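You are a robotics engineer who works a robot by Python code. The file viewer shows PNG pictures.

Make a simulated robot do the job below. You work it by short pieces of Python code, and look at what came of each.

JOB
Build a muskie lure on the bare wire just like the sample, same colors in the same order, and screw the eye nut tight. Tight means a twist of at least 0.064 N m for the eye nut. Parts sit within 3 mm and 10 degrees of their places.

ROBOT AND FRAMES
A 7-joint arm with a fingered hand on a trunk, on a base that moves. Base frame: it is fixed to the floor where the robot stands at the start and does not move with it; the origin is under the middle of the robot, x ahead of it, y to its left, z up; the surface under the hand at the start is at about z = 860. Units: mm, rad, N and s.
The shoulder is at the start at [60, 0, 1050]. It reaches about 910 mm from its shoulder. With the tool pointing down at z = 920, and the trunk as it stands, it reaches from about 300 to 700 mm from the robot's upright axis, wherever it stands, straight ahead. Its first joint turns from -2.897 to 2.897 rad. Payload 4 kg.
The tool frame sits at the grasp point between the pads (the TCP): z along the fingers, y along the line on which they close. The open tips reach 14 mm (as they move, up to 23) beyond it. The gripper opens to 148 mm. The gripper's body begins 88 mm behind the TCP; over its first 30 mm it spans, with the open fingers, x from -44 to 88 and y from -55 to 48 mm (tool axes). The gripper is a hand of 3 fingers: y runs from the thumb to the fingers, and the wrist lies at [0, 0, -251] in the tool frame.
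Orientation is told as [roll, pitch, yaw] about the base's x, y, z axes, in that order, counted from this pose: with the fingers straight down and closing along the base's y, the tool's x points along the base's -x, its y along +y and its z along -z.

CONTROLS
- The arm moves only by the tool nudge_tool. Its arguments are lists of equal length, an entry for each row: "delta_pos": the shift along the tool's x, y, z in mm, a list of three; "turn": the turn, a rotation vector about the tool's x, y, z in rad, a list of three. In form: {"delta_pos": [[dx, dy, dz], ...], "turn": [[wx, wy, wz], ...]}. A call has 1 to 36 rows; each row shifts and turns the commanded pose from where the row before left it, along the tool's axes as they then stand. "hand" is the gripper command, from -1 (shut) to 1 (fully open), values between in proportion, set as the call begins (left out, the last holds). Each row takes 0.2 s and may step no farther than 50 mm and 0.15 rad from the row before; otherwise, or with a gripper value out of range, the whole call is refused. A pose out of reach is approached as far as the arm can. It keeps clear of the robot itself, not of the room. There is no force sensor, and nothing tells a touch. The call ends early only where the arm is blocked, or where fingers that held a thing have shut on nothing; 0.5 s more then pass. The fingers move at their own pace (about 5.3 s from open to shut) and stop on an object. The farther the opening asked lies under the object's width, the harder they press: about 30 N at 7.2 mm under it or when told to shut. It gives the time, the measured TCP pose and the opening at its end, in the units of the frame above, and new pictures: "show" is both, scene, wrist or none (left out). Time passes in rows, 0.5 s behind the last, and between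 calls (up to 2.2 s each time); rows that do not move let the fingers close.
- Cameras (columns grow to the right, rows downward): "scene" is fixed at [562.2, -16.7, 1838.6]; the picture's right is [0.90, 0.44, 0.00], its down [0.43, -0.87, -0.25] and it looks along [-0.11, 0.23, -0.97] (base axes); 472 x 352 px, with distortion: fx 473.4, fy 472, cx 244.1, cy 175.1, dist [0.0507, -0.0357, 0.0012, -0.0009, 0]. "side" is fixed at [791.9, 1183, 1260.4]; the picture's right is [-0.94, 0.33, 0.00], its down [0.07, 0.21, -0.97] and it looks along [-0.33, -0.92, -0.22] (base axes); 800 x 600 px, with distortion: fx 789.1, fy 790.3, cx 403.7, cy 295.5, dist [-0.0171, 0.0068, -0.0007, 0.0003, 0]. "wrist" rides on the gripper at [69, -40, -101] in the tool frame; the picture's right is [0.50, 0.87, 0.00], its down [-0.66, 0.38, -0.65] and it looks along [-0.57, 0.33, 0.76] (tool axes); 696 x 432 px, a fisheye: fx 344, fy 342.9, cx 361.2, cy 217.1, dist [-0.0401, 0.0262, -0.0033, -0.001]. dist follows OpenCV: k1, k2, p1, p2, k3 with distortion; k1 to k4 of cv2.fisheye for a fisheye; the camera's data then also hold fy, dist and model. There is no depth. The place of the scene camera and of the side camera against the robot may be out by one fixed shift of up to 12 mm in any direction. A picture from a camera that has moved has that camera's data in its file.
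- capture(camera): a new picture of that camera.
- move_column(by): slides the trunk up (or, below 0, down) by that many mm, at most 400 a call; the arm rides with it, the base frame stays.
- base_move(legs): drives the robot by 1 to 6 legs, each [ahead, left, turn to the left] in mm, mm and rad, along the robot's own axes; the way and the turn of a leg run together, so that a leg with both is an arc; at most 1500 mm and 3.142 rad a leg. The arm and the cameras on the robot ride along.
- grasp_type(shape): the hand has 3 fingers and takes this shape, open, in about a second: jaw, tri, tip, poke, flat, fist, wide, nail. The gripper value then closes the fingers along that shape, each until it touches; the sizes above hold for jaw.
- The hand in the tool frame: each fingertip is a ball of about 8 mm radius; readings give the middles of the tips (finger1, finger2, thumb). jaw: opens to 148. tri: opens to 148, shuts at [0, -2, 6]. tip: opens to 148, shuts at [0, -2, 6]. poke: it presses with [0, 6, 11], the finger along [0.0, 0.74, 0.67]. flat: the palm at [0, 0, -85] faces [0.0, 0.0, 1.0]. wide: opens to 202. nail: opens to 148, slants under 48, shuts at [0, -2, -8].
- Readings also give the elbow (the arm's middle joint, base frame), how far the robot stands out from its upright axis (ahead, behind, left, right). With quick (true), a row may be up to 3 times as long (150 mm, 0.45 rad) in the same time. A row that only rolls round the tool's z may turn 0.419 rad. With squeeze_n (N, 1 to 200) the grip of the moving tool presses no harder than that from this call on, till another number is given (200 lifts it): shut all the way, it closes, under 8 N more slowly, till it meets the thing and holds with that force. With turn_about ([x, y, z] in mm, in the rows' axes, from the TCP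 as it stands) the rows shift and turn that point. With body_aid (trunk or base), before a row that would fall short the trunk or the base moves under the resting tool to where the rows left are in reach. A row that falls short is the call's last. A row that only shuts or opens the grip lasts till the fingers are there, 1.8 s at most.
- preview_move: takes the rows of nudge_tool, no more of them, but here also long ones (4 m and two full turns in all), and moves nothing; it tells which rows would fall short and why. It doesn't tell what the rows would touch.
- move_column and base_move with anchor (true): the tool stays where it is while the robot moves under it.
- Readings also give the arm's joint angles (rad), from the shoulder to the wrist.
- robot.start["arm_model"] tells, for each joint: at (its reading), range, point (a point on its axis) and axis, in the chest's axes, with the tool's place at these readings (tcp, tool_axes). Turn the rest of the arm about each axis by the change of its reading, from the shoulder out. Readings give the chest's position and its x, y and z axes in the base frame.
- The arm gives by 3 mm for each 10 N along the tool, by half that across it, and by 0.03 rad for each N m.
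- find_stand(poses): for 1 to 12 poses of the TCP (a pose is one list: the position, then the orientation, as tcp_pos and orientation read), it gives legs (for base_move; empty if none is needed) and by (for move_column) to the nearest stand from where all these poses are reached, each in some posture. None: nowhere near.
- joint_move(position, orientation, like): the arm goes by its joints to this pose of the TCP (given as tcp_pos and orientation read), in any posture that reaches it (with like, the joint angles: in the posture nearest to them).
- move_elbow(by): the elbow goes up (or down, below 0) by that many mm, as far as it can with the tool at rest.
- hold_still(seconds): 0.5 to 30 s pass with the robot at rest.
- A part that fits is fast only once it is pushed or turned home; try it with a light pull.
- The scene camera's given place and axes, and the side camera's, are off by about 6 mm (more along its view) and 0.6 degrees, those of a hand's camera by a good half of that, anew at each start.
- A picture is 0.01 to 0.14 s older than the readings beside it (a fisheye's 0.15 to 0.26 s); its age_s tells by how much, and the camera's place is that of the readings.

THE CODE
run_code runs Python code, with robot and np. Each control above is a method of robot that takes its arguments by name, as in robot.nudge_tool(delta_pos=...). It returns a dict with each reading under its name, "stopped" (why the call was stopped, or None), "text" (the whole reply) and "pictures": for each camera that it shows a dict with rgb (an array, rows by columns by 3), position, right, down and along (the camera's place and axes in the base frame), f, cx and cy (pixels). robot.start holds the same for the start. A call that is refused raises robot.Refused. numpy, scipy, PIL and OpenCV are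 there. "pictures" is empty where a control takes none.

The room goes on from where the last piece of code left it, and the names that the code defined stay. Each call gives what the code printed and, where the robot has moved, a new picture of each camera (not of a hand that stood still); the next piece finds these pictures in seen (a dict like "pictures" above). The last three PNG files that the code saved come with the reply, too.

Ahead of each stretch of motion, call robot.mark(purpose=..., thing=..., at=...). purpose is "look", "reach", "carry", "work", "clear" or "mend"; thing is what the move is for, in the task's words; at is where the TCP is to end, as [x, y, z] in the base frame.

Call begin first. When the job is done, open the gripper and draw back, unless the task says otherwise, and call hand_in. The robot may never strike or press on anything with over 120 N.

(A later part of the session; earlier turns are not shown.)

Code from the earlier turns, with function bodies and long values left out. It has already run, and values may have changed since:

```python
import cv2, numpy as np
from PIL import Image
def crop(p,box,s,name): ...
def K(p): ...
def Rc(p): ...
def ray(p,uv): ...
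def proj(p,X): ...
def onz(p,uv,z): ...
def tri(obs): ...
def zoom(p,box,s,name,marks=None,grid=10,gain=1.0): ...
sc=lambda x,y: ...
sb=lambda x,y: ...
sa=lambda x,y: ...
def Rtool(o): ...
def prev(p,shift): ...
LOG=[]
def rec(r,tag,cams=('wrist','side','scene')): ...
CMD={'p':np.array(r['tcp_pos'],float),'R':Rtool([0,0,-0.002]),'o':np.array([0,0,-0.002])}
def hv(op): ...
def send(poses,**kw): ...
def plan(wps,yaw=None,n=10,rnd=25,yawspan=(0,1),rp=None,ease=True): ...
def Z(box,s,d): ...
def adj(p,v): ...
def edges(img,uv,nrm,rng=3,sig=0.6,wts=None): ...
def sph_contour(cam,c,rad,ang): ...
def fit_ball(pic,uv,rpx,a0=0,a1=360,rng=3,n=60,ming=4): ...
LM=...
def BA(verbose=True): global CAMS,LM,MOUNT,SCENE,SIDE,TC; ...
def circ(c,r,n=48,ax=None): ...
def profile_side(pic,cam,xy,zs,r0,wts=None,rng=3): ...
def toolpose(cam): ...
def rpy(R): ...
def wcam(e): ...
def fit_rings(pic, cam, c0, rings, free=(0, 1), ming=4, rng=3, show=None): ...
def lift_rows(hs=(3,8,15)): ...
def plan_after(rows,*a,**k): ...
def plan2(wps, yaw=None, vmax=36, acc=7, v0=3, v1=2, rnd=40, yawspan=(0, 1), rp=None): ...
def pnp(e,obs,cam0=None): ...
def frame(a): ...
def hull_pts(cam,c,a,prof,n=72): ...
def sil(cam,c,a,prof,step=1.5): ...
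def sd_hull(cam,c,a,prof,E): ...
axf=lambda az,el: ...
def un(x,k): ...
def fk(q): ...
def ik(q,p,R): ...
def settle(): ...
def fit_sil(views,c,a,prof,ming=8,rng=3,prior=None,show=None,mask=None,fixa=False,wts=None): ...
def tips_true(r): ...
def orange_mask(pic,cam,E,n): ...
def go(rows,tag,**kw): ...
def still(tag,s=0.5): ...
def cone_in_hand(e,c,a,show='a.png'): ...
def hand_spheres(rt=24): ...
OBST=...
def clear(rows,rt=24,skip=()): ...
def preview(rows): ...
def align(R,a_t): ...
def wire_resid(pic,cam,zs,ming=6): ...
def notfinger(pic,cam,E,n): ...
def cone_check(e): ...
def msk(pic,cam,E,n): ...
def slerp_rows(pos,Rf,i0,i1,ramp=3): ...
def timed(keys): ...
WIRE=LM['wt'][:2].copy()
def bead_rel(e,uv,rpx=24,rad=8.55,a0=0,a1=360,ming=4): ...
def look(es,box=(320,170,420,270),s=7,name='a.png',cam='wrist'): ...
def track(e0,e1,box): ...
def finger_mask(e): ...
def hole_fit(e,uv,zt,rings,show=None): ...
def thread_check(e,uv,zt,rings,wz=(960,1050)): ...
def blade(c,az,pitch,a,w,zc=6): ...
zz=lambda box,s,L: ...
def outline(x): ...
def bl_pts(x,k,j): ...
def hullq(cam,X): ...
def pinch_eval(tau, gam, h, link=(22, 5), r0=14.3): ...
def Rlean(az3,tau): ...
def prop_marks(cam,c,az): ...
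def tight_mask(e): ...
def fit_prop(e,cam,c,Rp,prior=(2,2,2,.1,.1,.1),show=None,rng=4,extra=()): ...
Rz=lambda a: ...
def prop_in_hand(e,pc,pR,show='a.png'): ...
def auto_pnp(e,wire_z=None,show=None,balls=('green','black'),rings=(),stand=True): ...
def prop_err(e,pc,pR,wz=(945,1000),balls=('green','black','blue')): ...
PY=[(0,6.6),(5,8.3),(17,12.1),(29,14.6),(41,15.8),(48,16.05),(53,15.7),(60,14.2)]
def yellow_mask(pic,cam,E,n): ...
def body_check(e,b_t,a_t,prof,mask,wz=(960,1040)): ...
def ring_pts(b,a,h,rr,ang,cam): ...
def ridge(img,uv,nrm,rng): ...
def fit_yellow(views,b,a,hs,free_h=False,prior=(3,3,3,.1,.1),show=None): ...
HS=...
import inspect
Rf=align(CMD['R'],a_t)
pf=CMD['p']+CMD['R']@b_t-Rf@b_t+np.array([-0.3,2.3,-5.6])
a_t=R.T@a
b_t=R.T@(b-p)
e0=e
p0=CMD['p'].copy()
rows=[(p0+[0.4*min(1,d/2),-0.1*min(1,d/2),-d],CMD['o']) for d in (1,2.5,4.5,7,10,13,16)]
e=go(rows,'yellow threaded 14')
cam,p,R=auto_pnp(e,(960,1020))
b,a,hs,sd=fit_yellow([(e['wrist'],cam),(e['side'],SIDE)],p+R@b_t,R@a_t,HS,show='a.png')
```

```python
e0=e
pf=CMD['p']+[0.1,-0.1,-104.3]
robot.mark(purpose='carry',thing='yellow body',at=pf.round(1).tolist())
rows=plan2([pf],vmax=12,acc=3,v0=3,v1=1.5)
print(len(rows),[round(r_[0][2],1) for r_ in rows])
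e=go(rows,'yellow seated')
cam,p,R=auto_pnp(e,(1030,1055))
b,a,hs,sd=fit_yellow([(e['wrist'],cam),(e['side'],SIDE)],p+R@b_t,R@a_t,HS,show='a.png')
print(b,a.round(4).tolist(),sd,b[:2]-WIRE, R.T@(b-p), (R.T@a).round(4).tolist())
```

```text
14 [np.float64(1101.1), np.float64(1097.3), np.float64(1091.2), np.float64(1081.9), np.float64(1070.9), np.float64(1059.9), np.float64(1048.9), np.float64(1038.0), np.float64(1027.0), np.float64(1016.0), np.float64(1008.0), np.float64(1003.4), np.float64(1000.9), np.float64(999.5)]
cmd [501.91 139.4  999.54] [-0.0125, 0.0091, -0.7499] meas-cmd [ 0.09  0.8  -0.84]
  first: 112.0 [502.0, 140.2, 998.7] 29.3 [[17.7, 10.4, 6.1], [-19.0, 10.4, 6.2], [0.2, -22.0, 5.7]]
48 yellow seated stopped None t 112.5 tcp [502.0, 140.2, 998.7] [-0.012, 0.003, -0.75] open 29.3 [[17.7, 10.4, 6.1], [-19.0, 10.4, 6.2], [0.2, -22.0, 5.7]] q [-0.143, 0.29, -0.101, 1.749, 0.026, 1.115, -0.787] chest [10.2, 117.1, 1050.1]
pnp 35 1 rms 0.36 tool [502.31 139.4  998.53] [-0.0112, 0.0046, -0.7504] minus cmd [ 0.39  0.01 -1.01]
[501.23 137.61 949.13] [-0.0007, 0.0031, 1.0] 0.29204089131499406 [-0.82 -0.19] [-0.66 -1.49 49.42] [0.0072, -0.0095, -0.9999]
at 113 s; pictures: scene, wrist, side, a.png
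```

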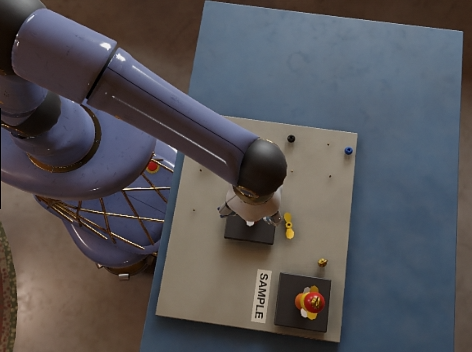

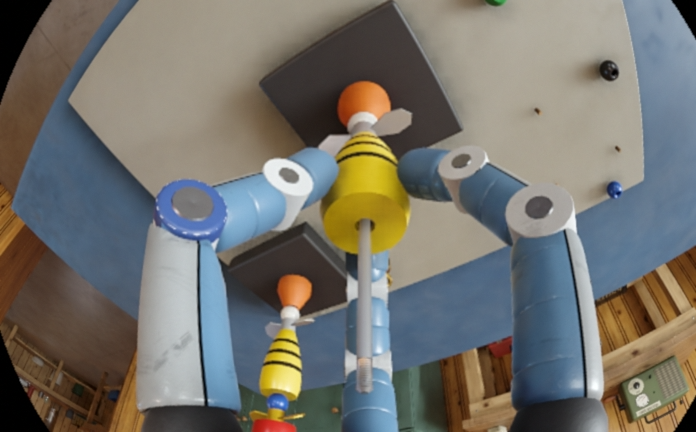

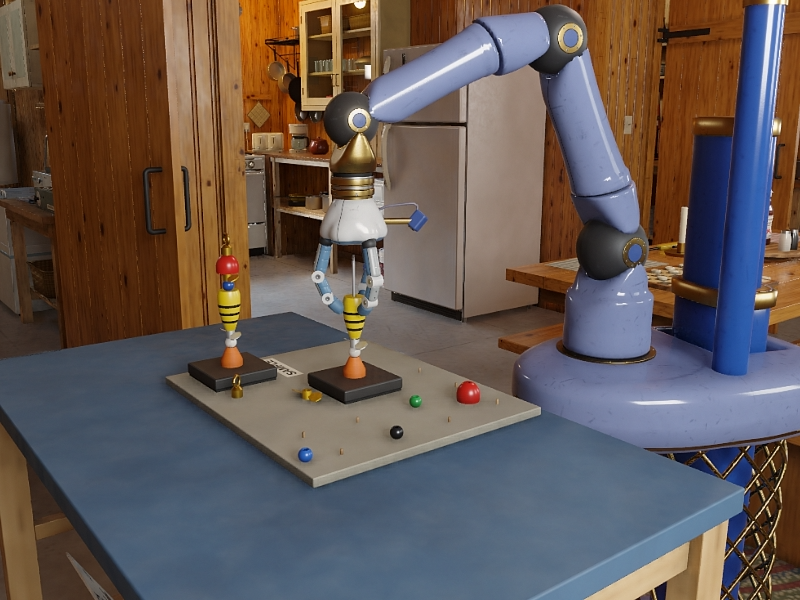

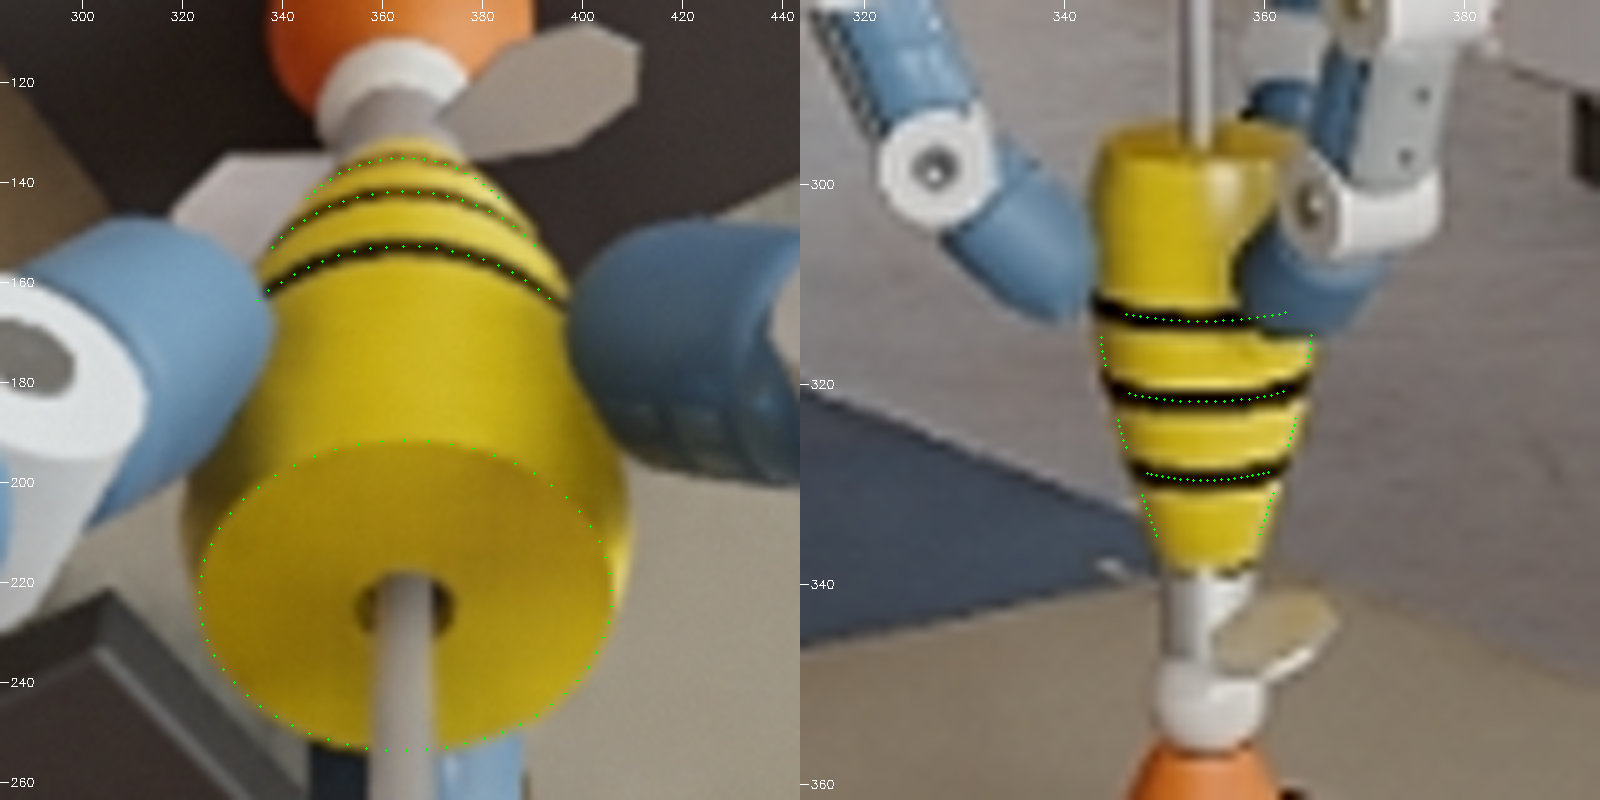

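```python
for i,q in enumerate(LOG): print(i,q['tag'],q['r']['tcp_pos'],q['r']['orientation'],q['r']['opening'],q['r']['fingertips'])
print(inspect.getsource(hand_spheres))
OBST['yellow']=(np.array(WIRE),947,1007,16.2); OBST['pG']=(np.array([578.,351.6]),873,879,1.7)
BB=LM['blue']
rows=plan2([np.r_[CMD['p'][:2],1110],np.r_[560,243,1090],np.r_[BB[:2],965],np.r_[BB[:2],900]],yaw=-0.95,yawspan=(0.25,0.85),rp=(0,0),rnd=50)
print(len(rows));print(preview(rows))
for r_ in rows:print(r_[0],np.round(r_[1],3).tolist())
```

```text
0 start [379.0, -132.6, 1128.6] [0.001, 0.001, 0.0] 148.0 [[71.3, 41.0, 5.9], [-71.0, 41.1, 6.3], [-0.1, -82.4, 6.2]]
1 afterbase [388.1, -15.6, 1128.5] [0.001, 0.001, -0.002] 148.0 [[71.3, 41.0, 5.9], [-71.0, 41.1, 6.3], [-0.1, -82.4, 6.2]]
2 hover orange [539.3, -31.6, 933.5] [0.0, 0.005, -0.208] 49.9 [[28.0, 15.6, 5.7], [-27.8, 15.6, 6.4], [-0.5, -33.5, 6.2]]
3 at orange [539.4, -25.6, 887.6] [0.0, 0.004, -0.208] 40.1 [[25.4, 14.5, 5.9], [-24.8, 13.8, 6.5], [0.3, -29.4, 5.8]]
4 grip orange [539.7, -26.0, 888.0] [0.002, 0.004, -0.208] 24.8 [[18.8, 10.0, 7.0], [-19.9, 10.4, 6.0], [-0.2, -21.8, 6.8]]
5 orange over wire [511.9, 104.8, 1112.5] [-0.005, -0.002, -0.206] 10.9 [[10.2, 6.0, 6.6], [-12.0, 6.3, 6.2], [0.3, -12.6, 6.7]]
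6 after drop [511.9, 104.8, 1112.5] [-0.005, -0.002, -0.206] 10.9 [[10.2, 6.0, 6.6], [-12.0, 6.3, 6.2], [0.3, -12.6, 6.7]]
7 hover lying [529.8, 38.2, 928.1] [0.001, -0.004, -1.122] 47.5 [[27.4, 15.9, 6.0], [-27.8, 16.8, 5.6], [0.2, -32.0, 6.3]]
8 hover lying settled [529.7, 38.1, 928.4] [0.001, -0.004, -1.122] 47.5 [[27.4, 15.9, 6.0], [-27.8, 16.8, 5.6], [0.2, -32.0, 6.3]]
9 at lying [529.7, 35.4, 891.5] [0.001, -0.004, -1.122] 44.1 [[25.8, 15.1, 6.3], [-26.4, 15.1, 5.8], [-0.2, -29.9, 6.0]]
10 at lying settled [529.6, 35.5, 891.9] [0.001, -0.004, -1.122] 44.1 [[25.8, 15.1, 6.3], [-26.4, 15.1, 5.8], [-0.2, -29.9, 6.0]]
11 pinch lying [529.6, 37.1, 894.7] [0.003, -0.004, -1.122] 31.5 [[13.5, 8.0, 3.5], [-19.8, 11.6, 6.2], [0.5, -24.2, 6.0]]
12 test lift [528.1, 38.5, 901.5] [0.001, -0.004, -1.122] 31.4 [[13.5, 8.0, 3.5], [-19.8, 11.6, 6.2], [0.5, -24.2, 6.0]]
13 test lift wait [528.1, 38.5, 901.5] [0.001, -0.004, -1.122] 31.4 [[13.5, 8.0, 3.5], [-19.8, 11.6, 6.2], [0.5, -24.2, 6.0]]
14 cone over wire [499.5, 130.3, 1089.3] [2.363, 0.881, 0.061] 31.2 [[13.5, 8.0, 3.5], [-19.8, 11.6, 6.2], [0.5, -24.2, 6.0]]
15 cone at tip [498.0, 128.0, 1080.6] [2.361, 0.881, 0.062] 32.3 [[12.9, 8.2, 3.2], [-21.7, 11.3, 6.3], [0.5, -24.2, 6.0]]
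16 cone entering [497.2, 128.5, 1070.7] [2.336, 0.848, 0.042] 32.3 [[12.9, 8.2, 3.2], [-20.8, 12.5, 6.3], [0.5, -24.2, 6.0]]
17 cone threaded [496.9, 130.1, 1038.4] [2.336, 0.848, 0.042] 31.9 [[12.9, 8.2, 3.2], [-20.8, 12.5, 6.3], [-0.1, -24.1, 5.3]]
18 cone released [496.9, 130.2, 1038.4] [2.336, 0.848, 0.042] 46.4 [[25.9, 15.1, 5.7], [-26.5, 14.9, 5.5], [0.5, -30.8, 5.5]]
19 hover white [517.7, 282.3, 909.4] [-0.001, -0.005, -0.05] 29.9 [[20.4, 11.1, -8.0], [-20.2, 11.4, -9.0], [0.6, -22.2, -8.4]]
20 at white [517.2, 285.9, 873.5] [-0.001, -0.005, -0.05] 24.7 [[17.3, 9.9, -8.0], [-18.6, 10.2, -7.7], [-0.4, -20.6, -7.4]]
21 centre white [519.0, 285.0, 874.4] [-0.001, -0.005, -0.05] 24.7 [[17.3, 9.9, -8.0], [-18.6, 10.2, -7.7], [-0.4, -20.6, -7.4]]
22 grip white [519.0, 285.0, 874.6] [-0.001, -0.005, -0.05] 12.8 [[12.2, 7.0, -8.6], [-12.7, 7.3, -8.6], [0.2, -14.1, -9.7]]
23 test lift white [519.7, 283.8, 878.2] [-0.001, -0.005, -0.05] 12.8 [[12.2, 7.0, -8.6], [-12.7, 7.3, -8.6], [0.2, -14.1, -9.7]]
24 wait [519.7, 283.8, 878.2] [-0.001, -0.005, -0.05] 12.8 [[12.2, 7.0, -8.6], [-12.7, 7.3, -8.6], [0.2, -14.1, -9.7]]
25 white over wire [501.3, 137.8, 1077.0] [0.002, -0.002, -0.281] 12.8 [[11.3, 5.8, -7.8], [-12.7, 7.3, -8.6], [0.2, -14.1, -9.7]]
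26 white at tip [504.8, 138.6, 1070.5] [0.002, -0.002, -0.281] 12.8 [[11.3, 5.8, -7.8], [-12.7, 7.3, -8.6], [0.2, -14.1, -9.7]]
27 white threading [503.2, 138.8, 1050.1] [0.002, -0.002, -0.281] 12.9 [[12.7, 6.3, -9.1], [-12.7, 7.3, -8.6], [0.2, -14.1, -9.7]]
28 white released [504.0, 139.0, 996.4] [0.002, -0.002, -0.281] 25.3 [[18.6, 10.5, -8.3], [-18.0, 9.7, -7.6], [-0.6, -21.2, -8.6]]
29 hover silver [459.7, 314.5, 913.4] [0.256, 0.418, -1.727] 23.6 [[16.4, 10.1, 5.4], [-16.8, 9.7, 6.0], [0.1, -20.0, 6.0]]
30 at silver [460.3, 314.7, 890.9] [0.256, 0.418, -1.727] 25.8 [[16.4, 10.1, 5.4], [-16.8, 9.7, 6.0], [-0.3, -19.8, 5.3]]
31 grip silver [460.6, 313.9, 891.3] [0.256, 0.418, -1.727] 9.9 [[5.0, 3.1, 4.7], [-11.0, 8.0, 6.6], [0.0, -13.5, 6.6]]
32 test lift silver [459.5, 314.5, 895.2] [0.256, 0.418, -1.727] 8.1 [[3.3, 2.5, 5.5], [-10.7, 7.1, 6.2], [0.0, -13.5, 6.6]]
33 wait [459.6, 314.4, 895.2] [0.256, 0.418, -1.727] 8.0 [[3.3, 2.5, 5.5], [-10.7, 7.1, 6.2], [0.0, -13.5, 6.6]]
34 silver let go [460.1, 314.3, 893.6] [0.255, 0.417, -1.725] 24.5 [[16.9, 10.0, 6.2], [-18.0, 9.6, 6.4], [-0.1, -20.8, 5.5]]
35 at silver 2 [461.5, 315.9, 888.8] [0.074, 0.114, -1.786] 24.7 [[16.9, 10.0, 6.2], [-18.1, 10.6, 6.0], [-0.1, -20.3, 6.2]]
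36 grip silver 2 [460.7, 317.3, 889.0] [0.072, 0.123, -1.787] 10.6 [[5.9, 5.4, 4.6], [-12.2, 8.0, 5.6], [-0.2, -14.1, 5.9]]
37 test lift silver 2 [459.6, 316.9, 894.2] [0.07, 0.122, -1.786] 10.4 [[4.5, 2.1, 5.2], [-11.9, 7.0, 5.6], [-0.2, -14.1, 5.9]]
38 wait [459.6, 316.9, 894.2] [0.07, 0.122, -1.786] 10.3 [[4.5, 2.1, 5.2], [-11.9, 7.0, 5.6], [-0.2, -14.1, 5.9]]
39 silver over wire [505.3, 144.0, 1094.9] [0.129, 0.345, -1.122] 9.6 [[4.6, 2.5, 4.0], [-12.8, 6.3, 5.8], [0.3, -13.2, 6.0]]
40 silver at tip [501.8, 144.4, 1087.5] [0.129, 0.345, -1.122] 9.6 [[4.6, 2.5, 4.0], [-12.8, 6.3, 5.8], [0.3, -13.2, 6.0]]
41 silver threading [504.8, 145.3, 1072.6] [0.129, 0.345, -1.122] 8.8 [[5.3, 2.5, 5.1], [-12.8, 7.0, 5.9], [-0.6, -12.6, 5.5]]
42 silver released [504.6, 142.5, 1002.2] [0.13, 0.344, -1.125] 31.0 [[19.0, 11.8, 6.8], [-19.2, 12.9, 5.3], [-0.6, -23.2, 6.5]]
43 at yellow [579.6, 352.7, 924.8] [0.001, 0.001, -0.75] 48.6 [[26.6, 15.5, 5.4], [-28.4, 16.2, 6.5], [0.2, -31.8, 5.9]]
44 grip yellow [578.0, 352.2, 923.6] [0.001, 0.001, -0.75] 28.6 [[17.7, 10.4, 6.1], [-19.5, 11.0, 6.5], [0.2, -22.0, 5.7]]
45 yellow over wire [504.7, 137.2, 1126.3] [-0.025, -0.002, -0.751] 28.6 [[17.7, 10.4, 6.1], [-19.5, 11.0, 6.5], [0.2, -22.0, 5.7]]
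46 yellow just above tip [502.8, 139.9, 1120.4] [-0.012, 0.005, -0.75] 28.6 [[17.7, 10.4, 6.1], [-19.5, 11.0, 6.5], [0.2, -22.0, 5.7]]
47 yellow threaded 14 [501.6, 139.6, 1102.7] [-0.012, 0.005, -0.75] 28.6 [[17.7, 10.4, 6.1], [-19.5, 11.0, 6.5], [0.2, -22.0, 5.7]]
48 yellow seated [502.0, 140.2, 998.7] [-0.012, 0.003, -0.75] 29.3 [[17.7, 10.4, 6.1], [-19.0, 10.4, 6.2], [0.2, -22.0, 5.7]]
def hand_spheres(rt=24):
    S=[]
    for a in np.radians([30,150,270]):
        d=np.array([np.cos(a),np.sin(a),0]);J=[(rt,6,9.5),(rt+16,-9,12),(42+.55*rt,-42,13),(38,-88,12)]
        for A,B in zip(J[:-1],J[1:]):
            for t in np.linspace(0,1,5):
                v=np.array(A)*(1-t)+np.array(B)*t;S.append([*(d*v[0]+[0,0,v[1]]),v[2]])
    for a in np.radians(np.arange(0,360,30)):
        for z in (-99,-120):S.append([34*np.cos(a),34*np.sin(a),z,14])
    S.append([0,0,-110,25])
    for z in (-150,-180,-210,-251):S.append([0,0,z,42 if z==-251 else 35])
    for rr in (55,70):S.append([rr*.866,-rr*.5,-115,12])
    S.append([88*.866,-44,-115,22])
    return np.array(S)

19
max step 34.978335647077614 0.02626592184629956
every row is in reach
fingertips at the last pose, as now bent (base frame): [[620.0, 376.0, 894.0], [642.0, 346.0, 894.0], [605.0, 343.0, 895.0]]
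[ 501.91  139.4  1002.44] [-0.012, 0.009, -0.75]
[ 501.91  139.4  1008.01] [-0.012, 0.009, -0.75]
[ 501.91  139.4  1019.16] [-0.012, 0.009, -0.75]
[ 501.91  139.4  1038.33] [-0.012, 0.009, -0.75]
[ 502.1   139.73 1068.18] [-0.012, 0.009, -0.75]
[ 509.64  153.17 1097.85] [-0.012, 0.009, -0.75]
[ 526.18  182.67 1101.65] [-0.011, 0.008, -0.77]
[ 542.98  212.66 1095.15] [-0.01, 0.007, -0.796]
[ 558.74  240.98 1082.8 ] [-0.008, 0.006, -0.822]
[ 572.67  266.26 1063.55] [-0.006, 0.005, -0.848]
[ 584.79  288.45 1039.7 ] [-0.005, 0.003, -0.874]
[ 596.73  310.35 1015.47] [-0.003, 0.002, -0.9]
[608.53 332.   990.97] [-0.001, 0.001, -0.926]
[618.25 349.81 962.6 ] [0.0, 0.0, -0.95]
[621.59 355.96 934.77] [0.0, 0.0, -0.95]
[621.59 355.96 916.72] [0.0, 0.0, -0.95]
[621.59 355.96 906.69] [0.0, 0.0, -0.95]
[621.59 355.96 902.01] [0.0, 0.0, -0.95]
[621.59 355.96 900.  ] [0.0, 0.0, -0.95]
at 113 s; pictures: scene, wrist, side
```

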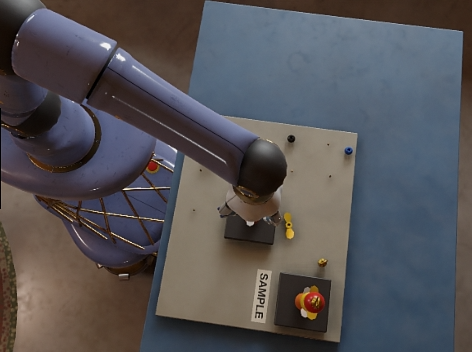

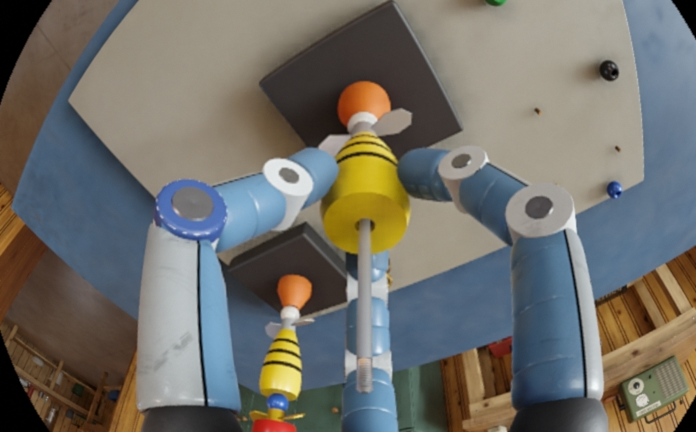

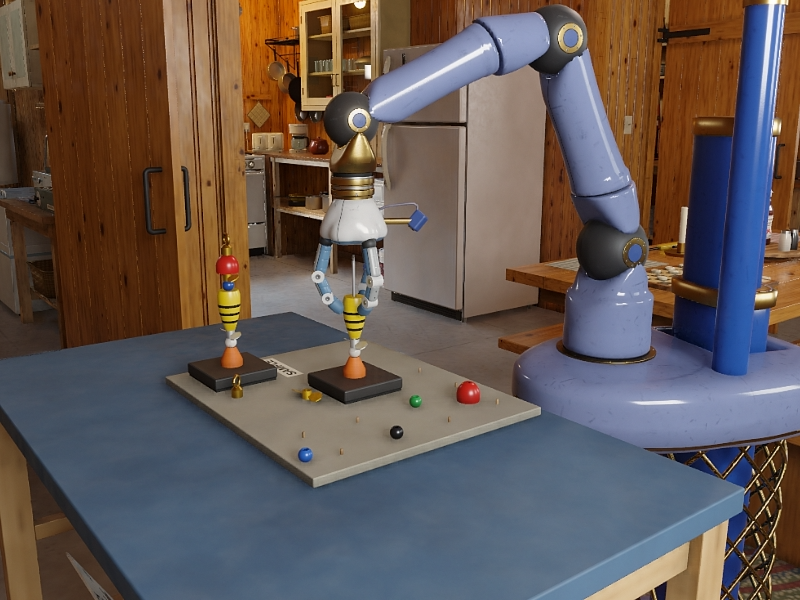

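```python
r=send([(CMD['p']+[0,0,-1.3],CMD['o'])])
robot.mark(purpose='clear',thing='yellow body',at=CMD['p'].round(1).tolist())
r=robot.grasp_type(shape='nail');print(r['text'][:400])
assert r['opening']>100
rows=plan2([np.r_[CMD['p'][:2],1125],np.r_[560,243,1100],np.r_[BB[:2],975],np.r_[BB[:2],906]],yaw=-0.95,yawspan=(0.25,0.85),rp=(0,0),rnd=50)
print(len(rows),clear(rows,rt=60))
robot.mark(purpose='reach',thing='blue bead',at=[621.6,356.0,873.5])
e=go(rows,'hover blue',hand=hv(26))
cam,p,R=auto_pnp(e,None,balls=('green','black','blue'),show='a.png')
```

```text
cmd [501.91 139.4  998.24] [-0.0125, 0.0091, -0.7499] meas-cmd [-0.21  1.6   0.56]
clock: 113.9
tcp_pos: [501.6, 140.7, 997.3]
orientation: [-0.012, 0.005, -0.75]
opening: 138.2
shape: nail
fingertips: [[66.3, 38.2, 6.7], [-68.3, 40.2, 7.1], [-0.5, -78.8, 7.5]]
joint angles: [-0.143, 0.29, -0.099, 1.756, 0.026, 1.112, -0.787]
elbow: [199.6, 130.5, 1362.5]
trunk travel left (down, up): [-485.0, 105.0]
robot x, y, heading: [11.0, 115.9, -0.004]
stands out: [579.0, 297.0, 338.0, 28
20 {'wire': (15.2, 0), 'sample': (96.1, 4), 'sprop1': (99.4, 0), 'sprop2': (84.2, 0), 'yellow': (33.3, 0), 'red': (139.0, 0), 'green': (107.5, 0), 'black': (48.3, 19), 'blue': (45.1, 19), 'pA': (124.5, 0), 'pB': (156.9, 0), 'pC': (129.4, 19), 'pD': (52.1, 19), 'pE': (42.2, 19), 'pF': (186.1, 0), 'pG': (26.2, 19), 'board': (17.9, 19), 'stand': (90.1, 0)}
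cmd [621.59 355.96 906.  ] [0.0, 0.0, -0.95] meas-cmd [0.11 1.04 0.3 ]
  first: 118.4 [621.7, 357.0, 906.3] 27.4 [[18.1, 10.5, -9.7], [-17.4, 11.4, -8.9], [0.3, -21.2, -7.9]]
49 hover blue stopped None t 119.0 tcp [621.8, 357.1, 906.3] [0.0, 0.001, -0.954] open 27.4 [[18.1, 10.5, -9.7], [-17.4, 11.4, -8.9], [0.3, -21.2, -7.9]] q [-0.447, 0.897, -0.072, 1.023, 0.058, 1.223, -0.237] chest [10.2, 117.4, 1049.8]
pnp 68 1 rms 0.44 tool [621.94 354.79 904.75] [-0.0009, -0.0005, -0.9536] minus cmd [ 0.35 -1.16 -1.25]
at 119 s; pictures: scene, wrist, side, a.png
```

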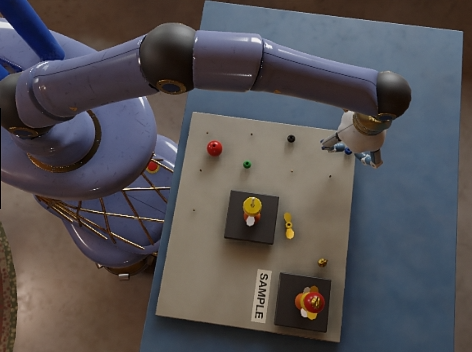

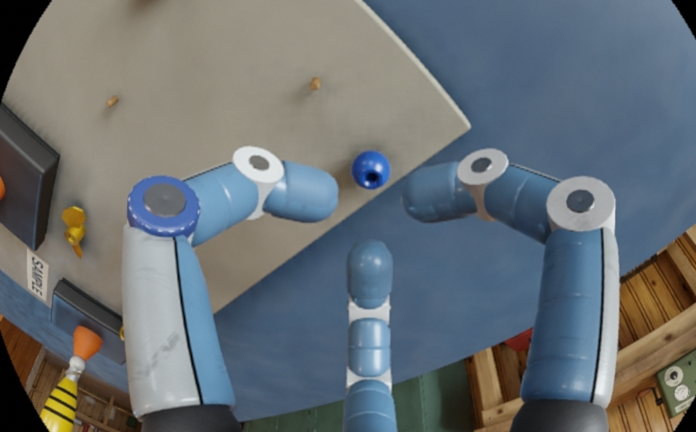

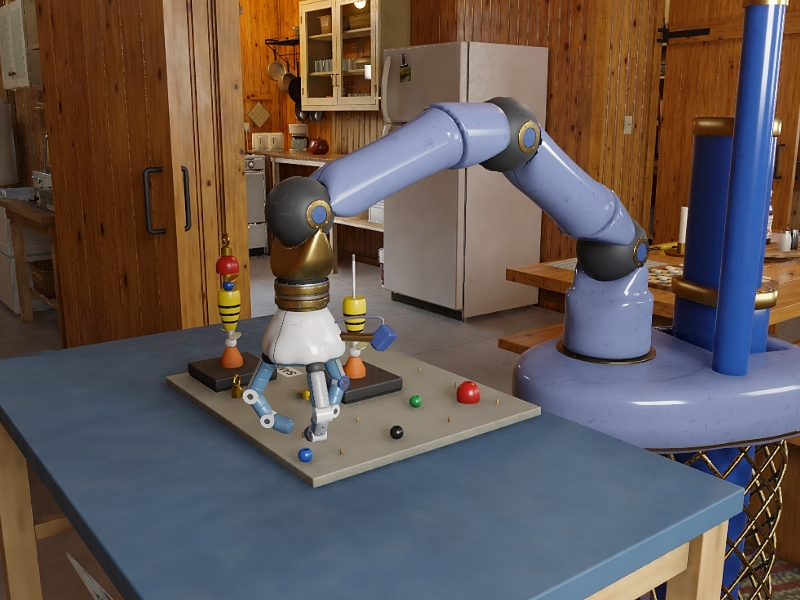

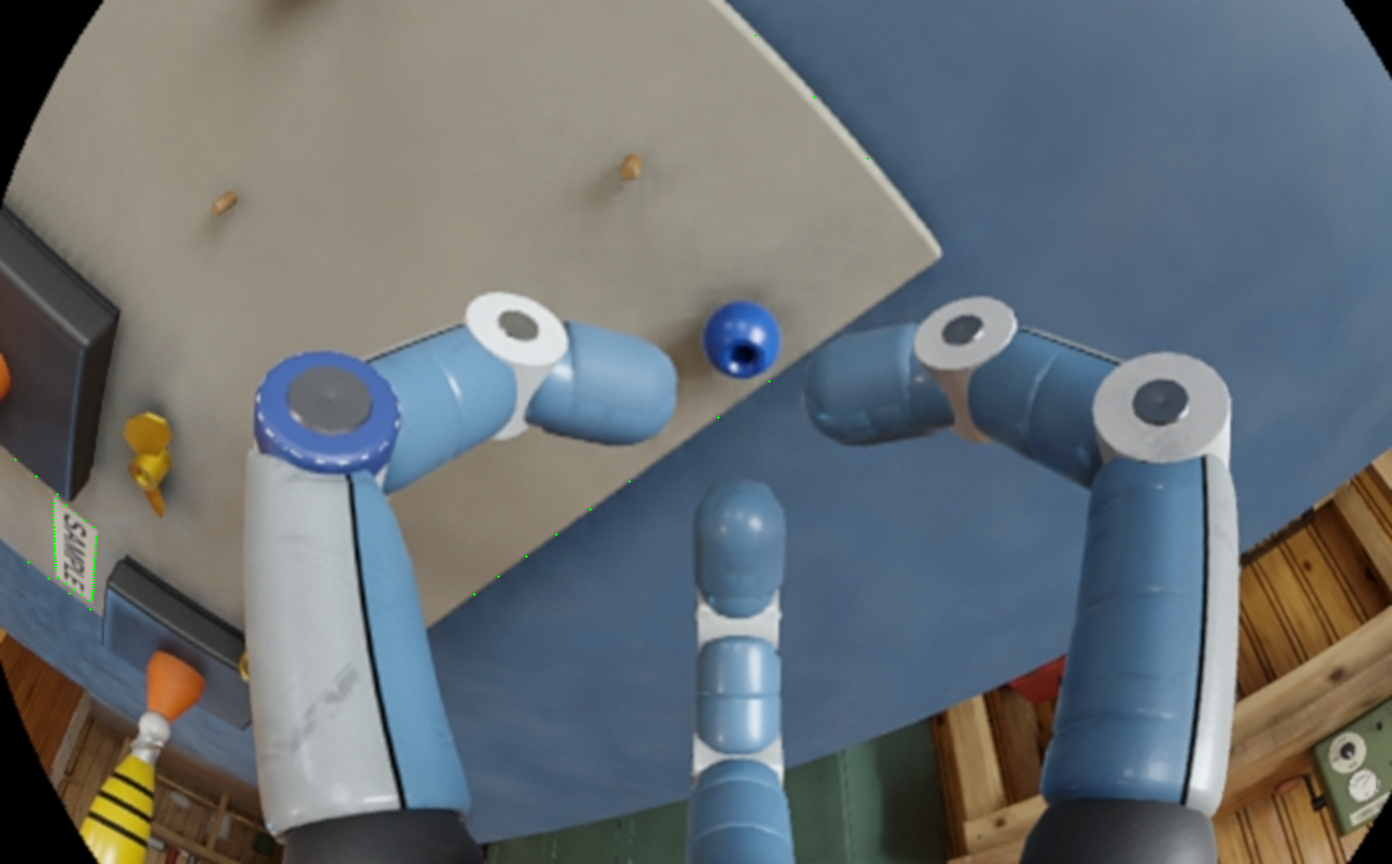

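```python
x21,c21=bead_rel(LOG[21],(370,215),24)
x,c=bead_rel(e,(370.5,170),19.5)
tgt=BB-R@np.array([0.6,-0.4,0]);tgt[2]=873.4
d=tgt-p;print(d)
pf=CMD['p']+d
rows=timed([(3,np.r_[pf[:2],pf[2]+13]),(7,pf)])
print([np.round(r_[0],1).tolist() for r_ in rows])
e=go(rows,'at blue')
cam,p,R=auto_pnp(e,None,balls=('green','black','blue'))
x,c=bead_rel(e,(370,215),24);print(R.T@(BB-p))
look([LOG[21],e],box=(310,160,430,280),s=6)
```

```text
ball [370.9  218.51   7.04] 0.24 59 tool coords by size [ 0.56  0.09 -6.66]
ball [370.58 169.56   5.55] 0.22 59 tool coords by size [-2.25  2.64 31.12]
[  0.32   0.91 -31.35]
[[621.7, 356.2, 902.2], [621.8, 356.6, 894.3], [621.9, 356.9, 887.6], [621.9, 356.9, 883.2], [621.9, 356.9, 879.0], [621.9, 356.9, 875.9], [621.9, 356.9, 874.6]]
cmd [621.92 356.86 874.65] [0.0, 0.0, -0.95] meas-cmd [ 0.18 -0.46 -0.95]
  first: 120.7 [622.1, 356.4, 873.7] 27.4 [[18.1, 10.5, -9.7], [-17.4, 11.4, -8.9], [0.3, -21.2, -7.9]]
50 at blue stopped None t 121.2 tcp [622.2, 356.4, 873.8] [0.0, 0.001, -0.954] open 27.4 [[18.1, 10.5, -9.7], [-17.4, 11.4, -8.9], [0.3, -21.2, -7.9]] q [-0.445, 0.934, -0.066, 1.051, 0.058, 1.157, -0.236] chest [10.2, 117.4, 1049.8]
pnp 36 1 rms 0.41 tool [622.42 355.58 873.49] [0.0007, -0.0002, -0.9537] minus cmd [ 0.5  -1.28 -1.16]
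ball [369.97 216.96   6.72] 0.53 56 tool coords by size [-2.47  1.64 -1.85]
[ 0.78 -0.45 -6.3 ]
at 121 s; pictures: scene, wrist, side, a.png
```

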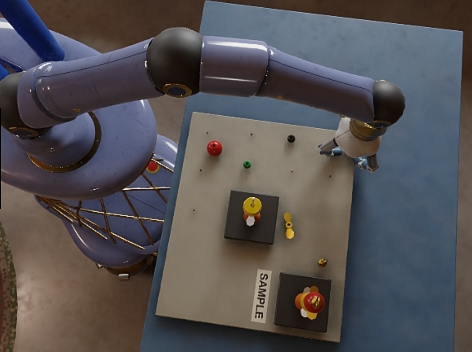

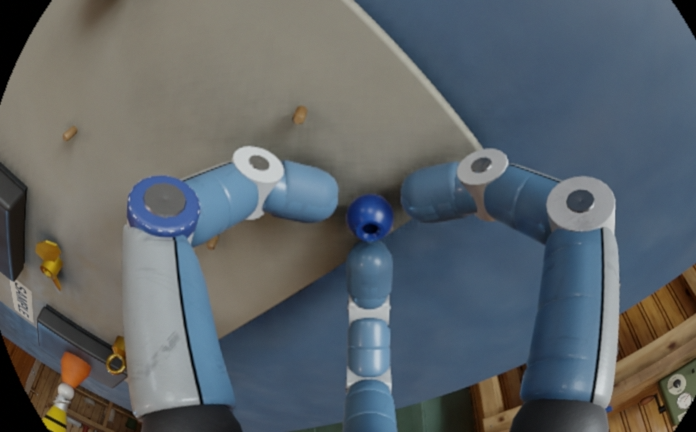

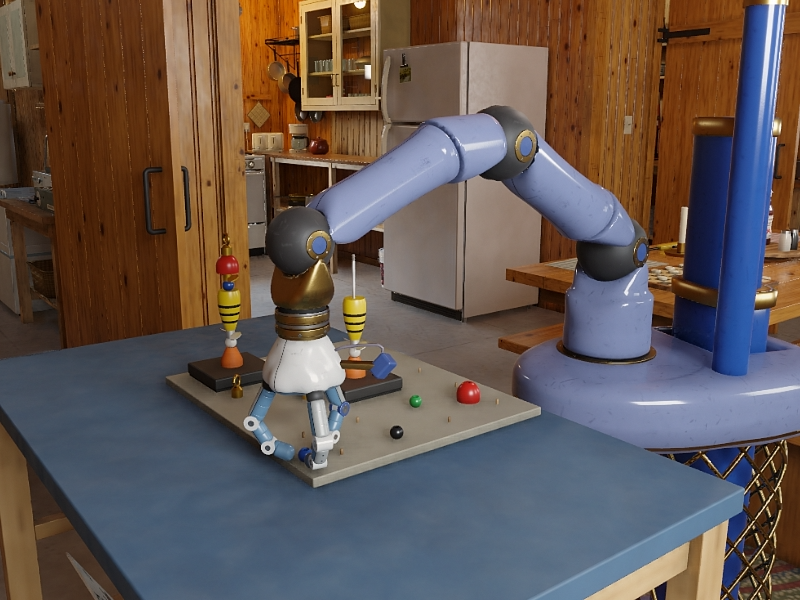

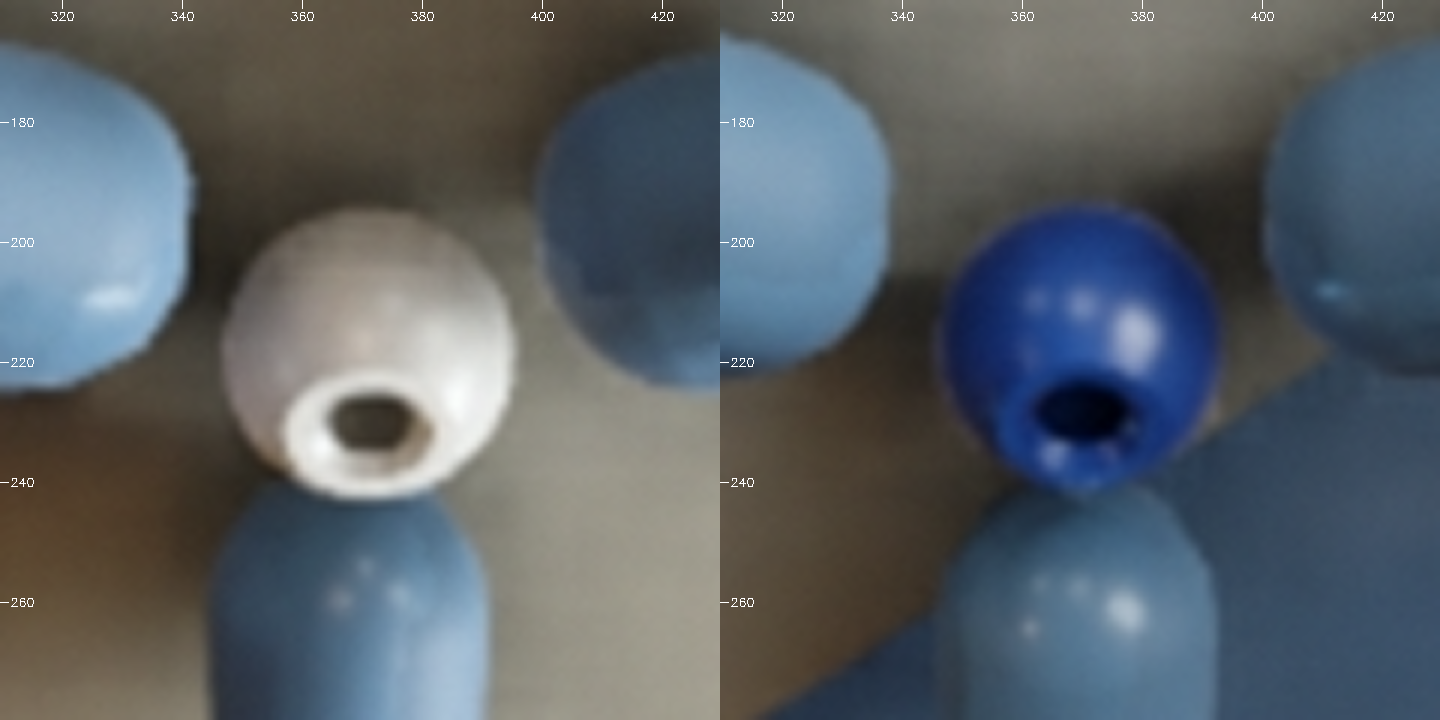

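```python
def side_overlay(e,p,R,h=45,s=8):
    T=np.array(e['r']['fingertips'])@R.T+p
    m=[]
    for t in T:
        d=t-SIDE['position'];d/=np.linalg.norm(d);m.append(proj(SIDE,circ(t,8,24,d)))
    m=np.vstack(m);u=proj(SIDE,p+[0,0,20]).round()
    return zoom(e['side'],(u[0]-h,u[1]-h,u[0]+h,u[1]+h),s,None,marks=m)
c21_,p21,R21=auto_pnp(LOG[21],None,balls=('green','black','blue'))
Image.fromarray(np.hstack([side_overlay(LOG[21],p21,R21),side_overlay(e,p,R)])).save('a.png')
m=np.vstack([proj(cam,np.array([np.r_[LM[k][:2],z] for z in (872.6,879.4)])) for k in ('pD','pE')]+[proj(cam,np.array([[578,351.6,872.6],[578,351.6,881.]]))])
zoom(e['wrist'],(40,80,340,280),5,'b.png',marks=m,grid=20);0
```

```text
pnp 21 0 rms 0.42 tool [518.95 284.37 872.85] [0.0017, -0.0021, -0.0506] minus cmd [ 0.27  0.1  -1.49]
at 121 s; pictures: a.png, b.png
```

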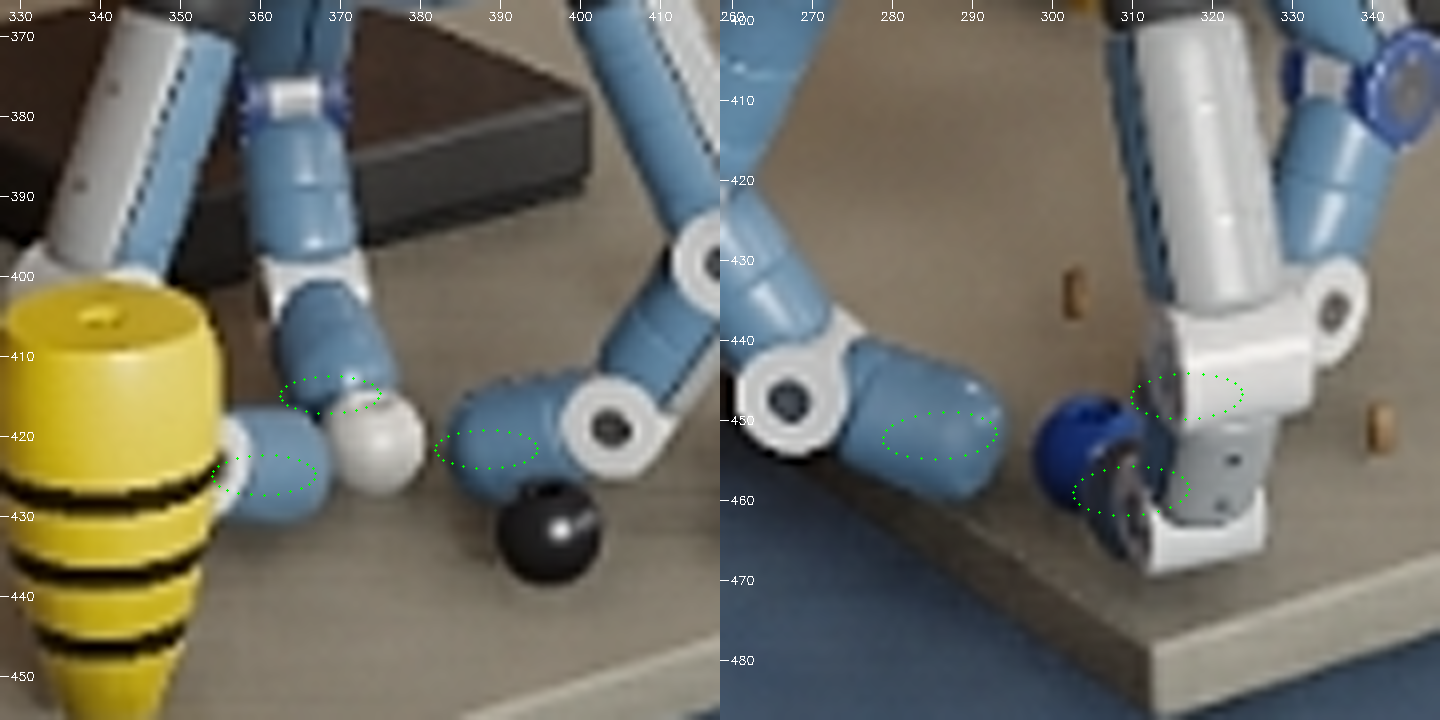

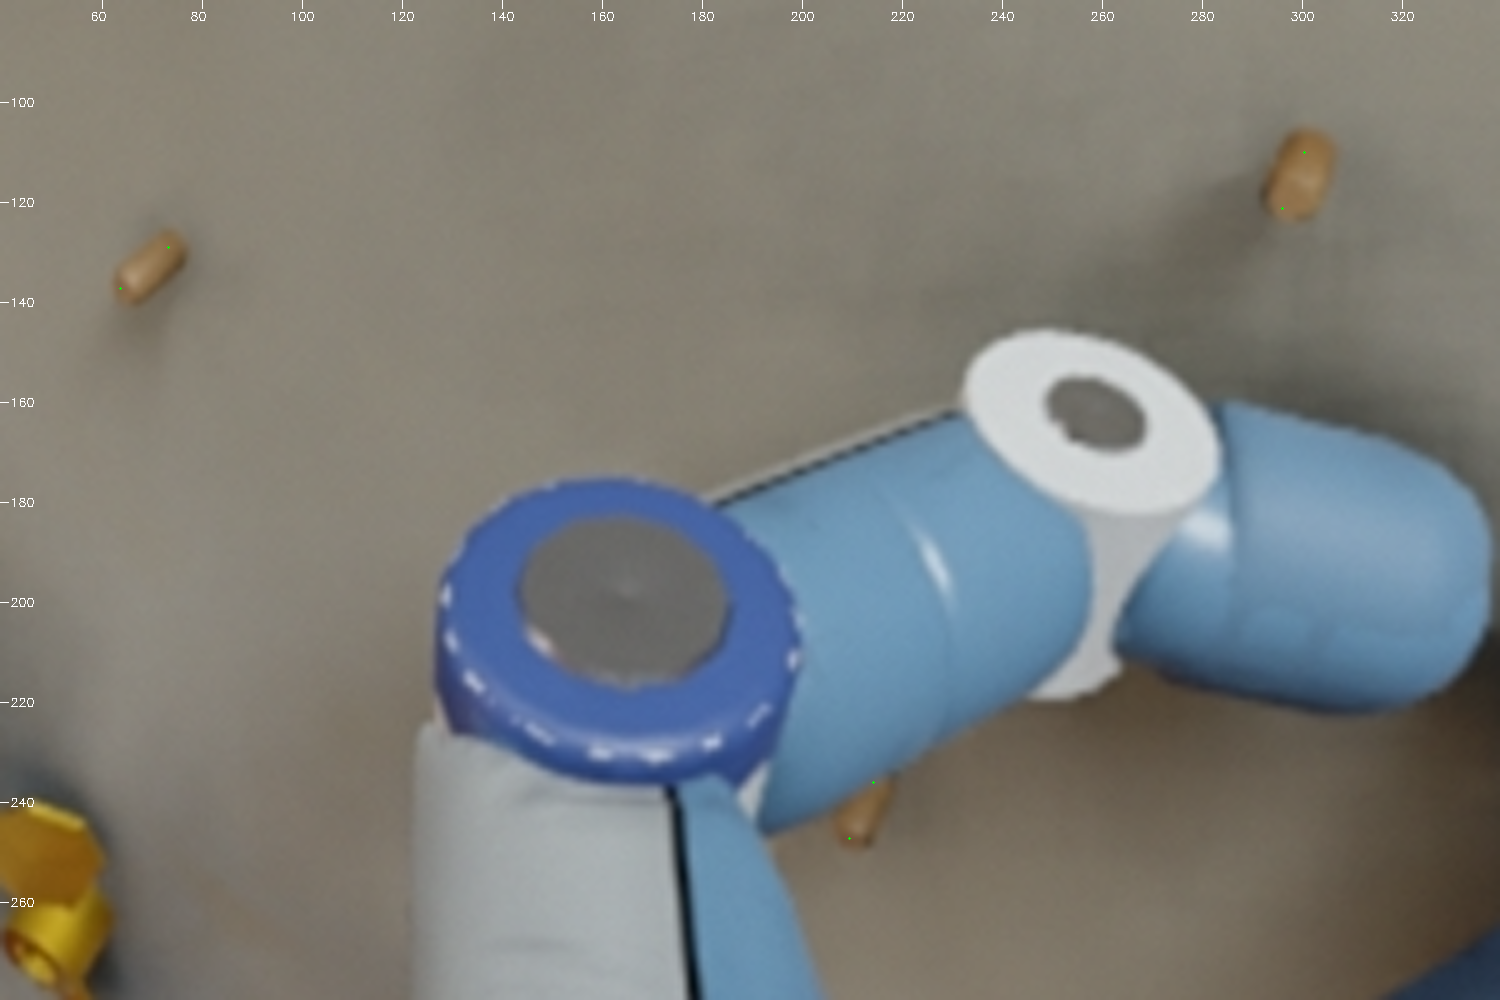

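```python
pf=CMD['p']+[0,0,-0.6]
e=go([(pf,CMD['o'])]*3,'grip blue',hand=-1,squeeze_n=4)
look([LOG[22],e],box=(310,160,430,280),s=6)
```

```text
cmd [621.92 356.86 874.05] [0.0, 0.0, -0.95] meas-cmd [ 0.28 -0.46 -0.25]
  first: 122.8 [622.2, 356.4, 873.8] 13.5 [[11.8, 6.9, -8.6], [-11.7, 7.1, -7.8], [0.2, -14.0, -9.2]]
51 grip blue stopped None t 123.3 tcp [622.2, 356.4, 873.8] [0.0, 0.001, -0.954] open 13.6 [[11.8, 6.9, -8.6], [-11.7, 7.7, -9.6], [0.2, -14.0, -9.2]] q [-0.445, 0.934, -0.066, 1.051, 0.058, 1.157, -0.236] chest [10.2, 117.4, 1049.8]
at 123 s; pictures: scene, wrist, side, a.png
```

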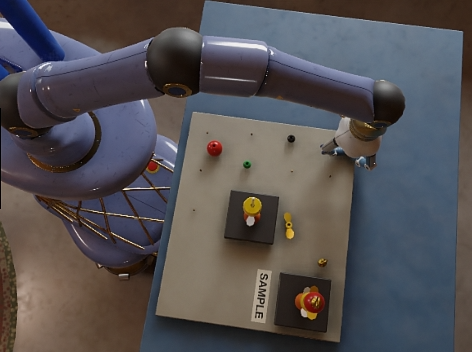

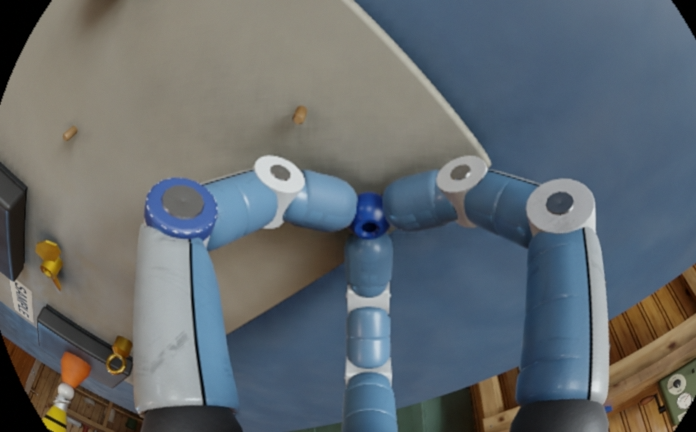

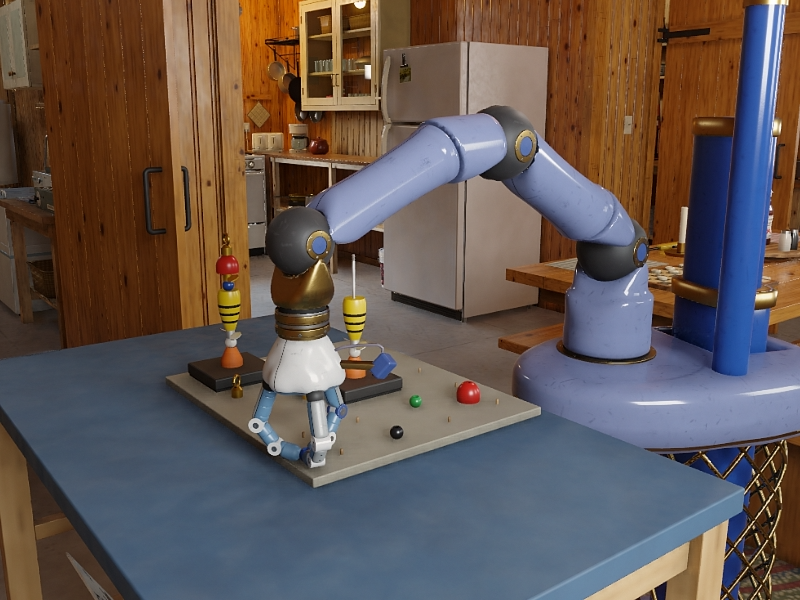

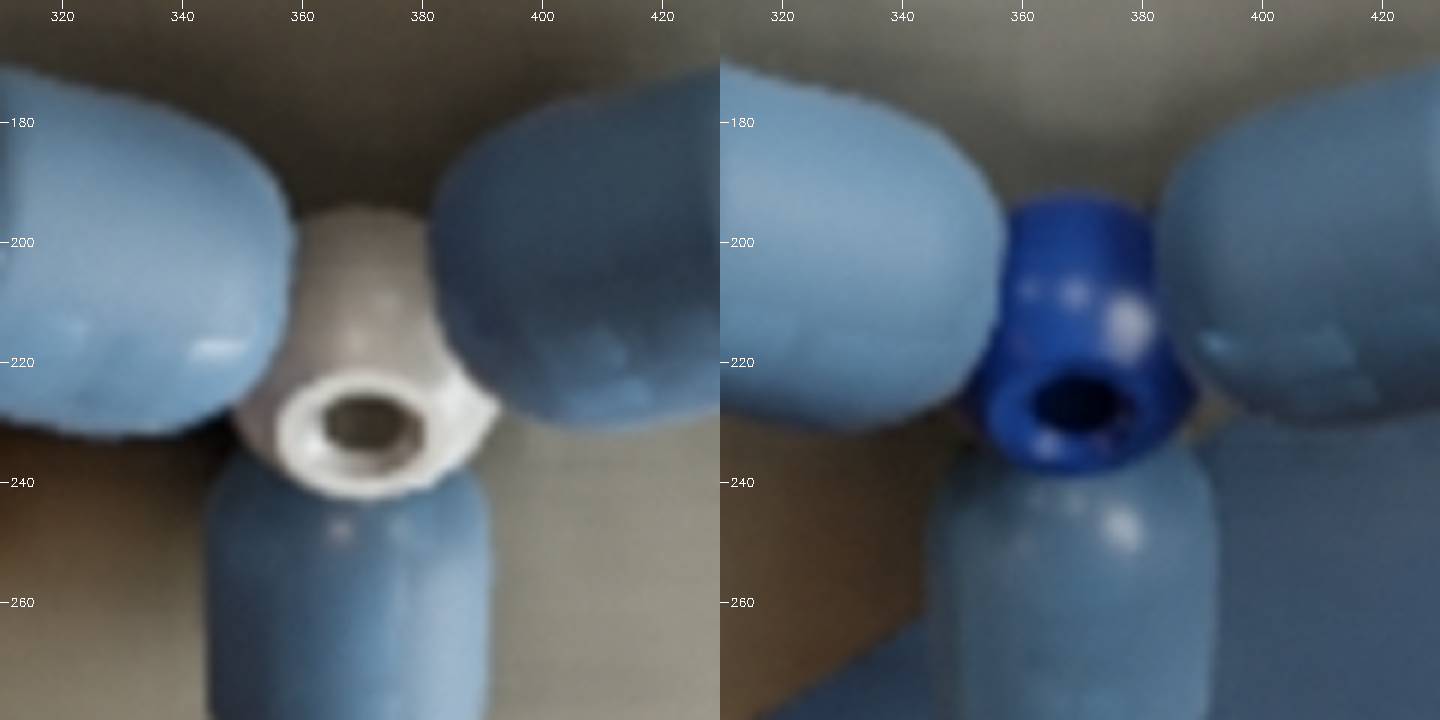

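```python
e0=e
robot.mark(purpose='carry',thing='blue bead',at=[502.3,137.8,1008.5])
p0=CMD['p'].copy()
e=go([(p0+[0,0,d],CMD['o']) for d in (1.5,3.3,5)],'lift blue')
print(track(e0,e,(357,216,383,238)))
e1=e;e=still('wait',1.0);print(track(e1,e,(357,216,383,238)))
look([e0,e1,e],box=(330,180,410,260),s=6)
```

```text
cmd [621.92 356.86 879.05] [0.0, 0.0, -0.95] meas-cmd [-0.32  0.34 -0.15]
  first: 124.2 [621.6, 357.2, 878.9] 14.0 [[11.8, 6.9, -8.6], [-11.7, 7.7, -9.6], [0.2, -14.0, -9.2]]
52 lift blue stopped None t 124.7 tcp [621.7, 357.3, 878.7] [0.0, 0.001, -0.954] open 14.0 [[11.8, 6.9, -8.6], [-11.7, 7.7, -9.6], [0.2, -14.0, -9.2]] q [-0.447, 0.927, -0.066, 1.052, 0.058, 1.164, -0.236] chest [10.2, 117.4, 1049.8]
([0.0, 0.25], 0.986)
53 wait stopped None t 125.7 tcp [621.7, 357.3, 878.7] [0.0, 0.001, -0.954] open 14.0 [[11.8, 6.9, -8.6], [-11.7, 7.7, -9.6], [0.2, -14.0, -9.2]] q [-0.447, 0.927, -0.066, 1.052, 0.058, 1.164, -0.236] chest [10.2, 117.4, 1049.8]
([0.0, 0.0], 0.999)
at 126 s; pictures: scene, wrist, side, a.png
```

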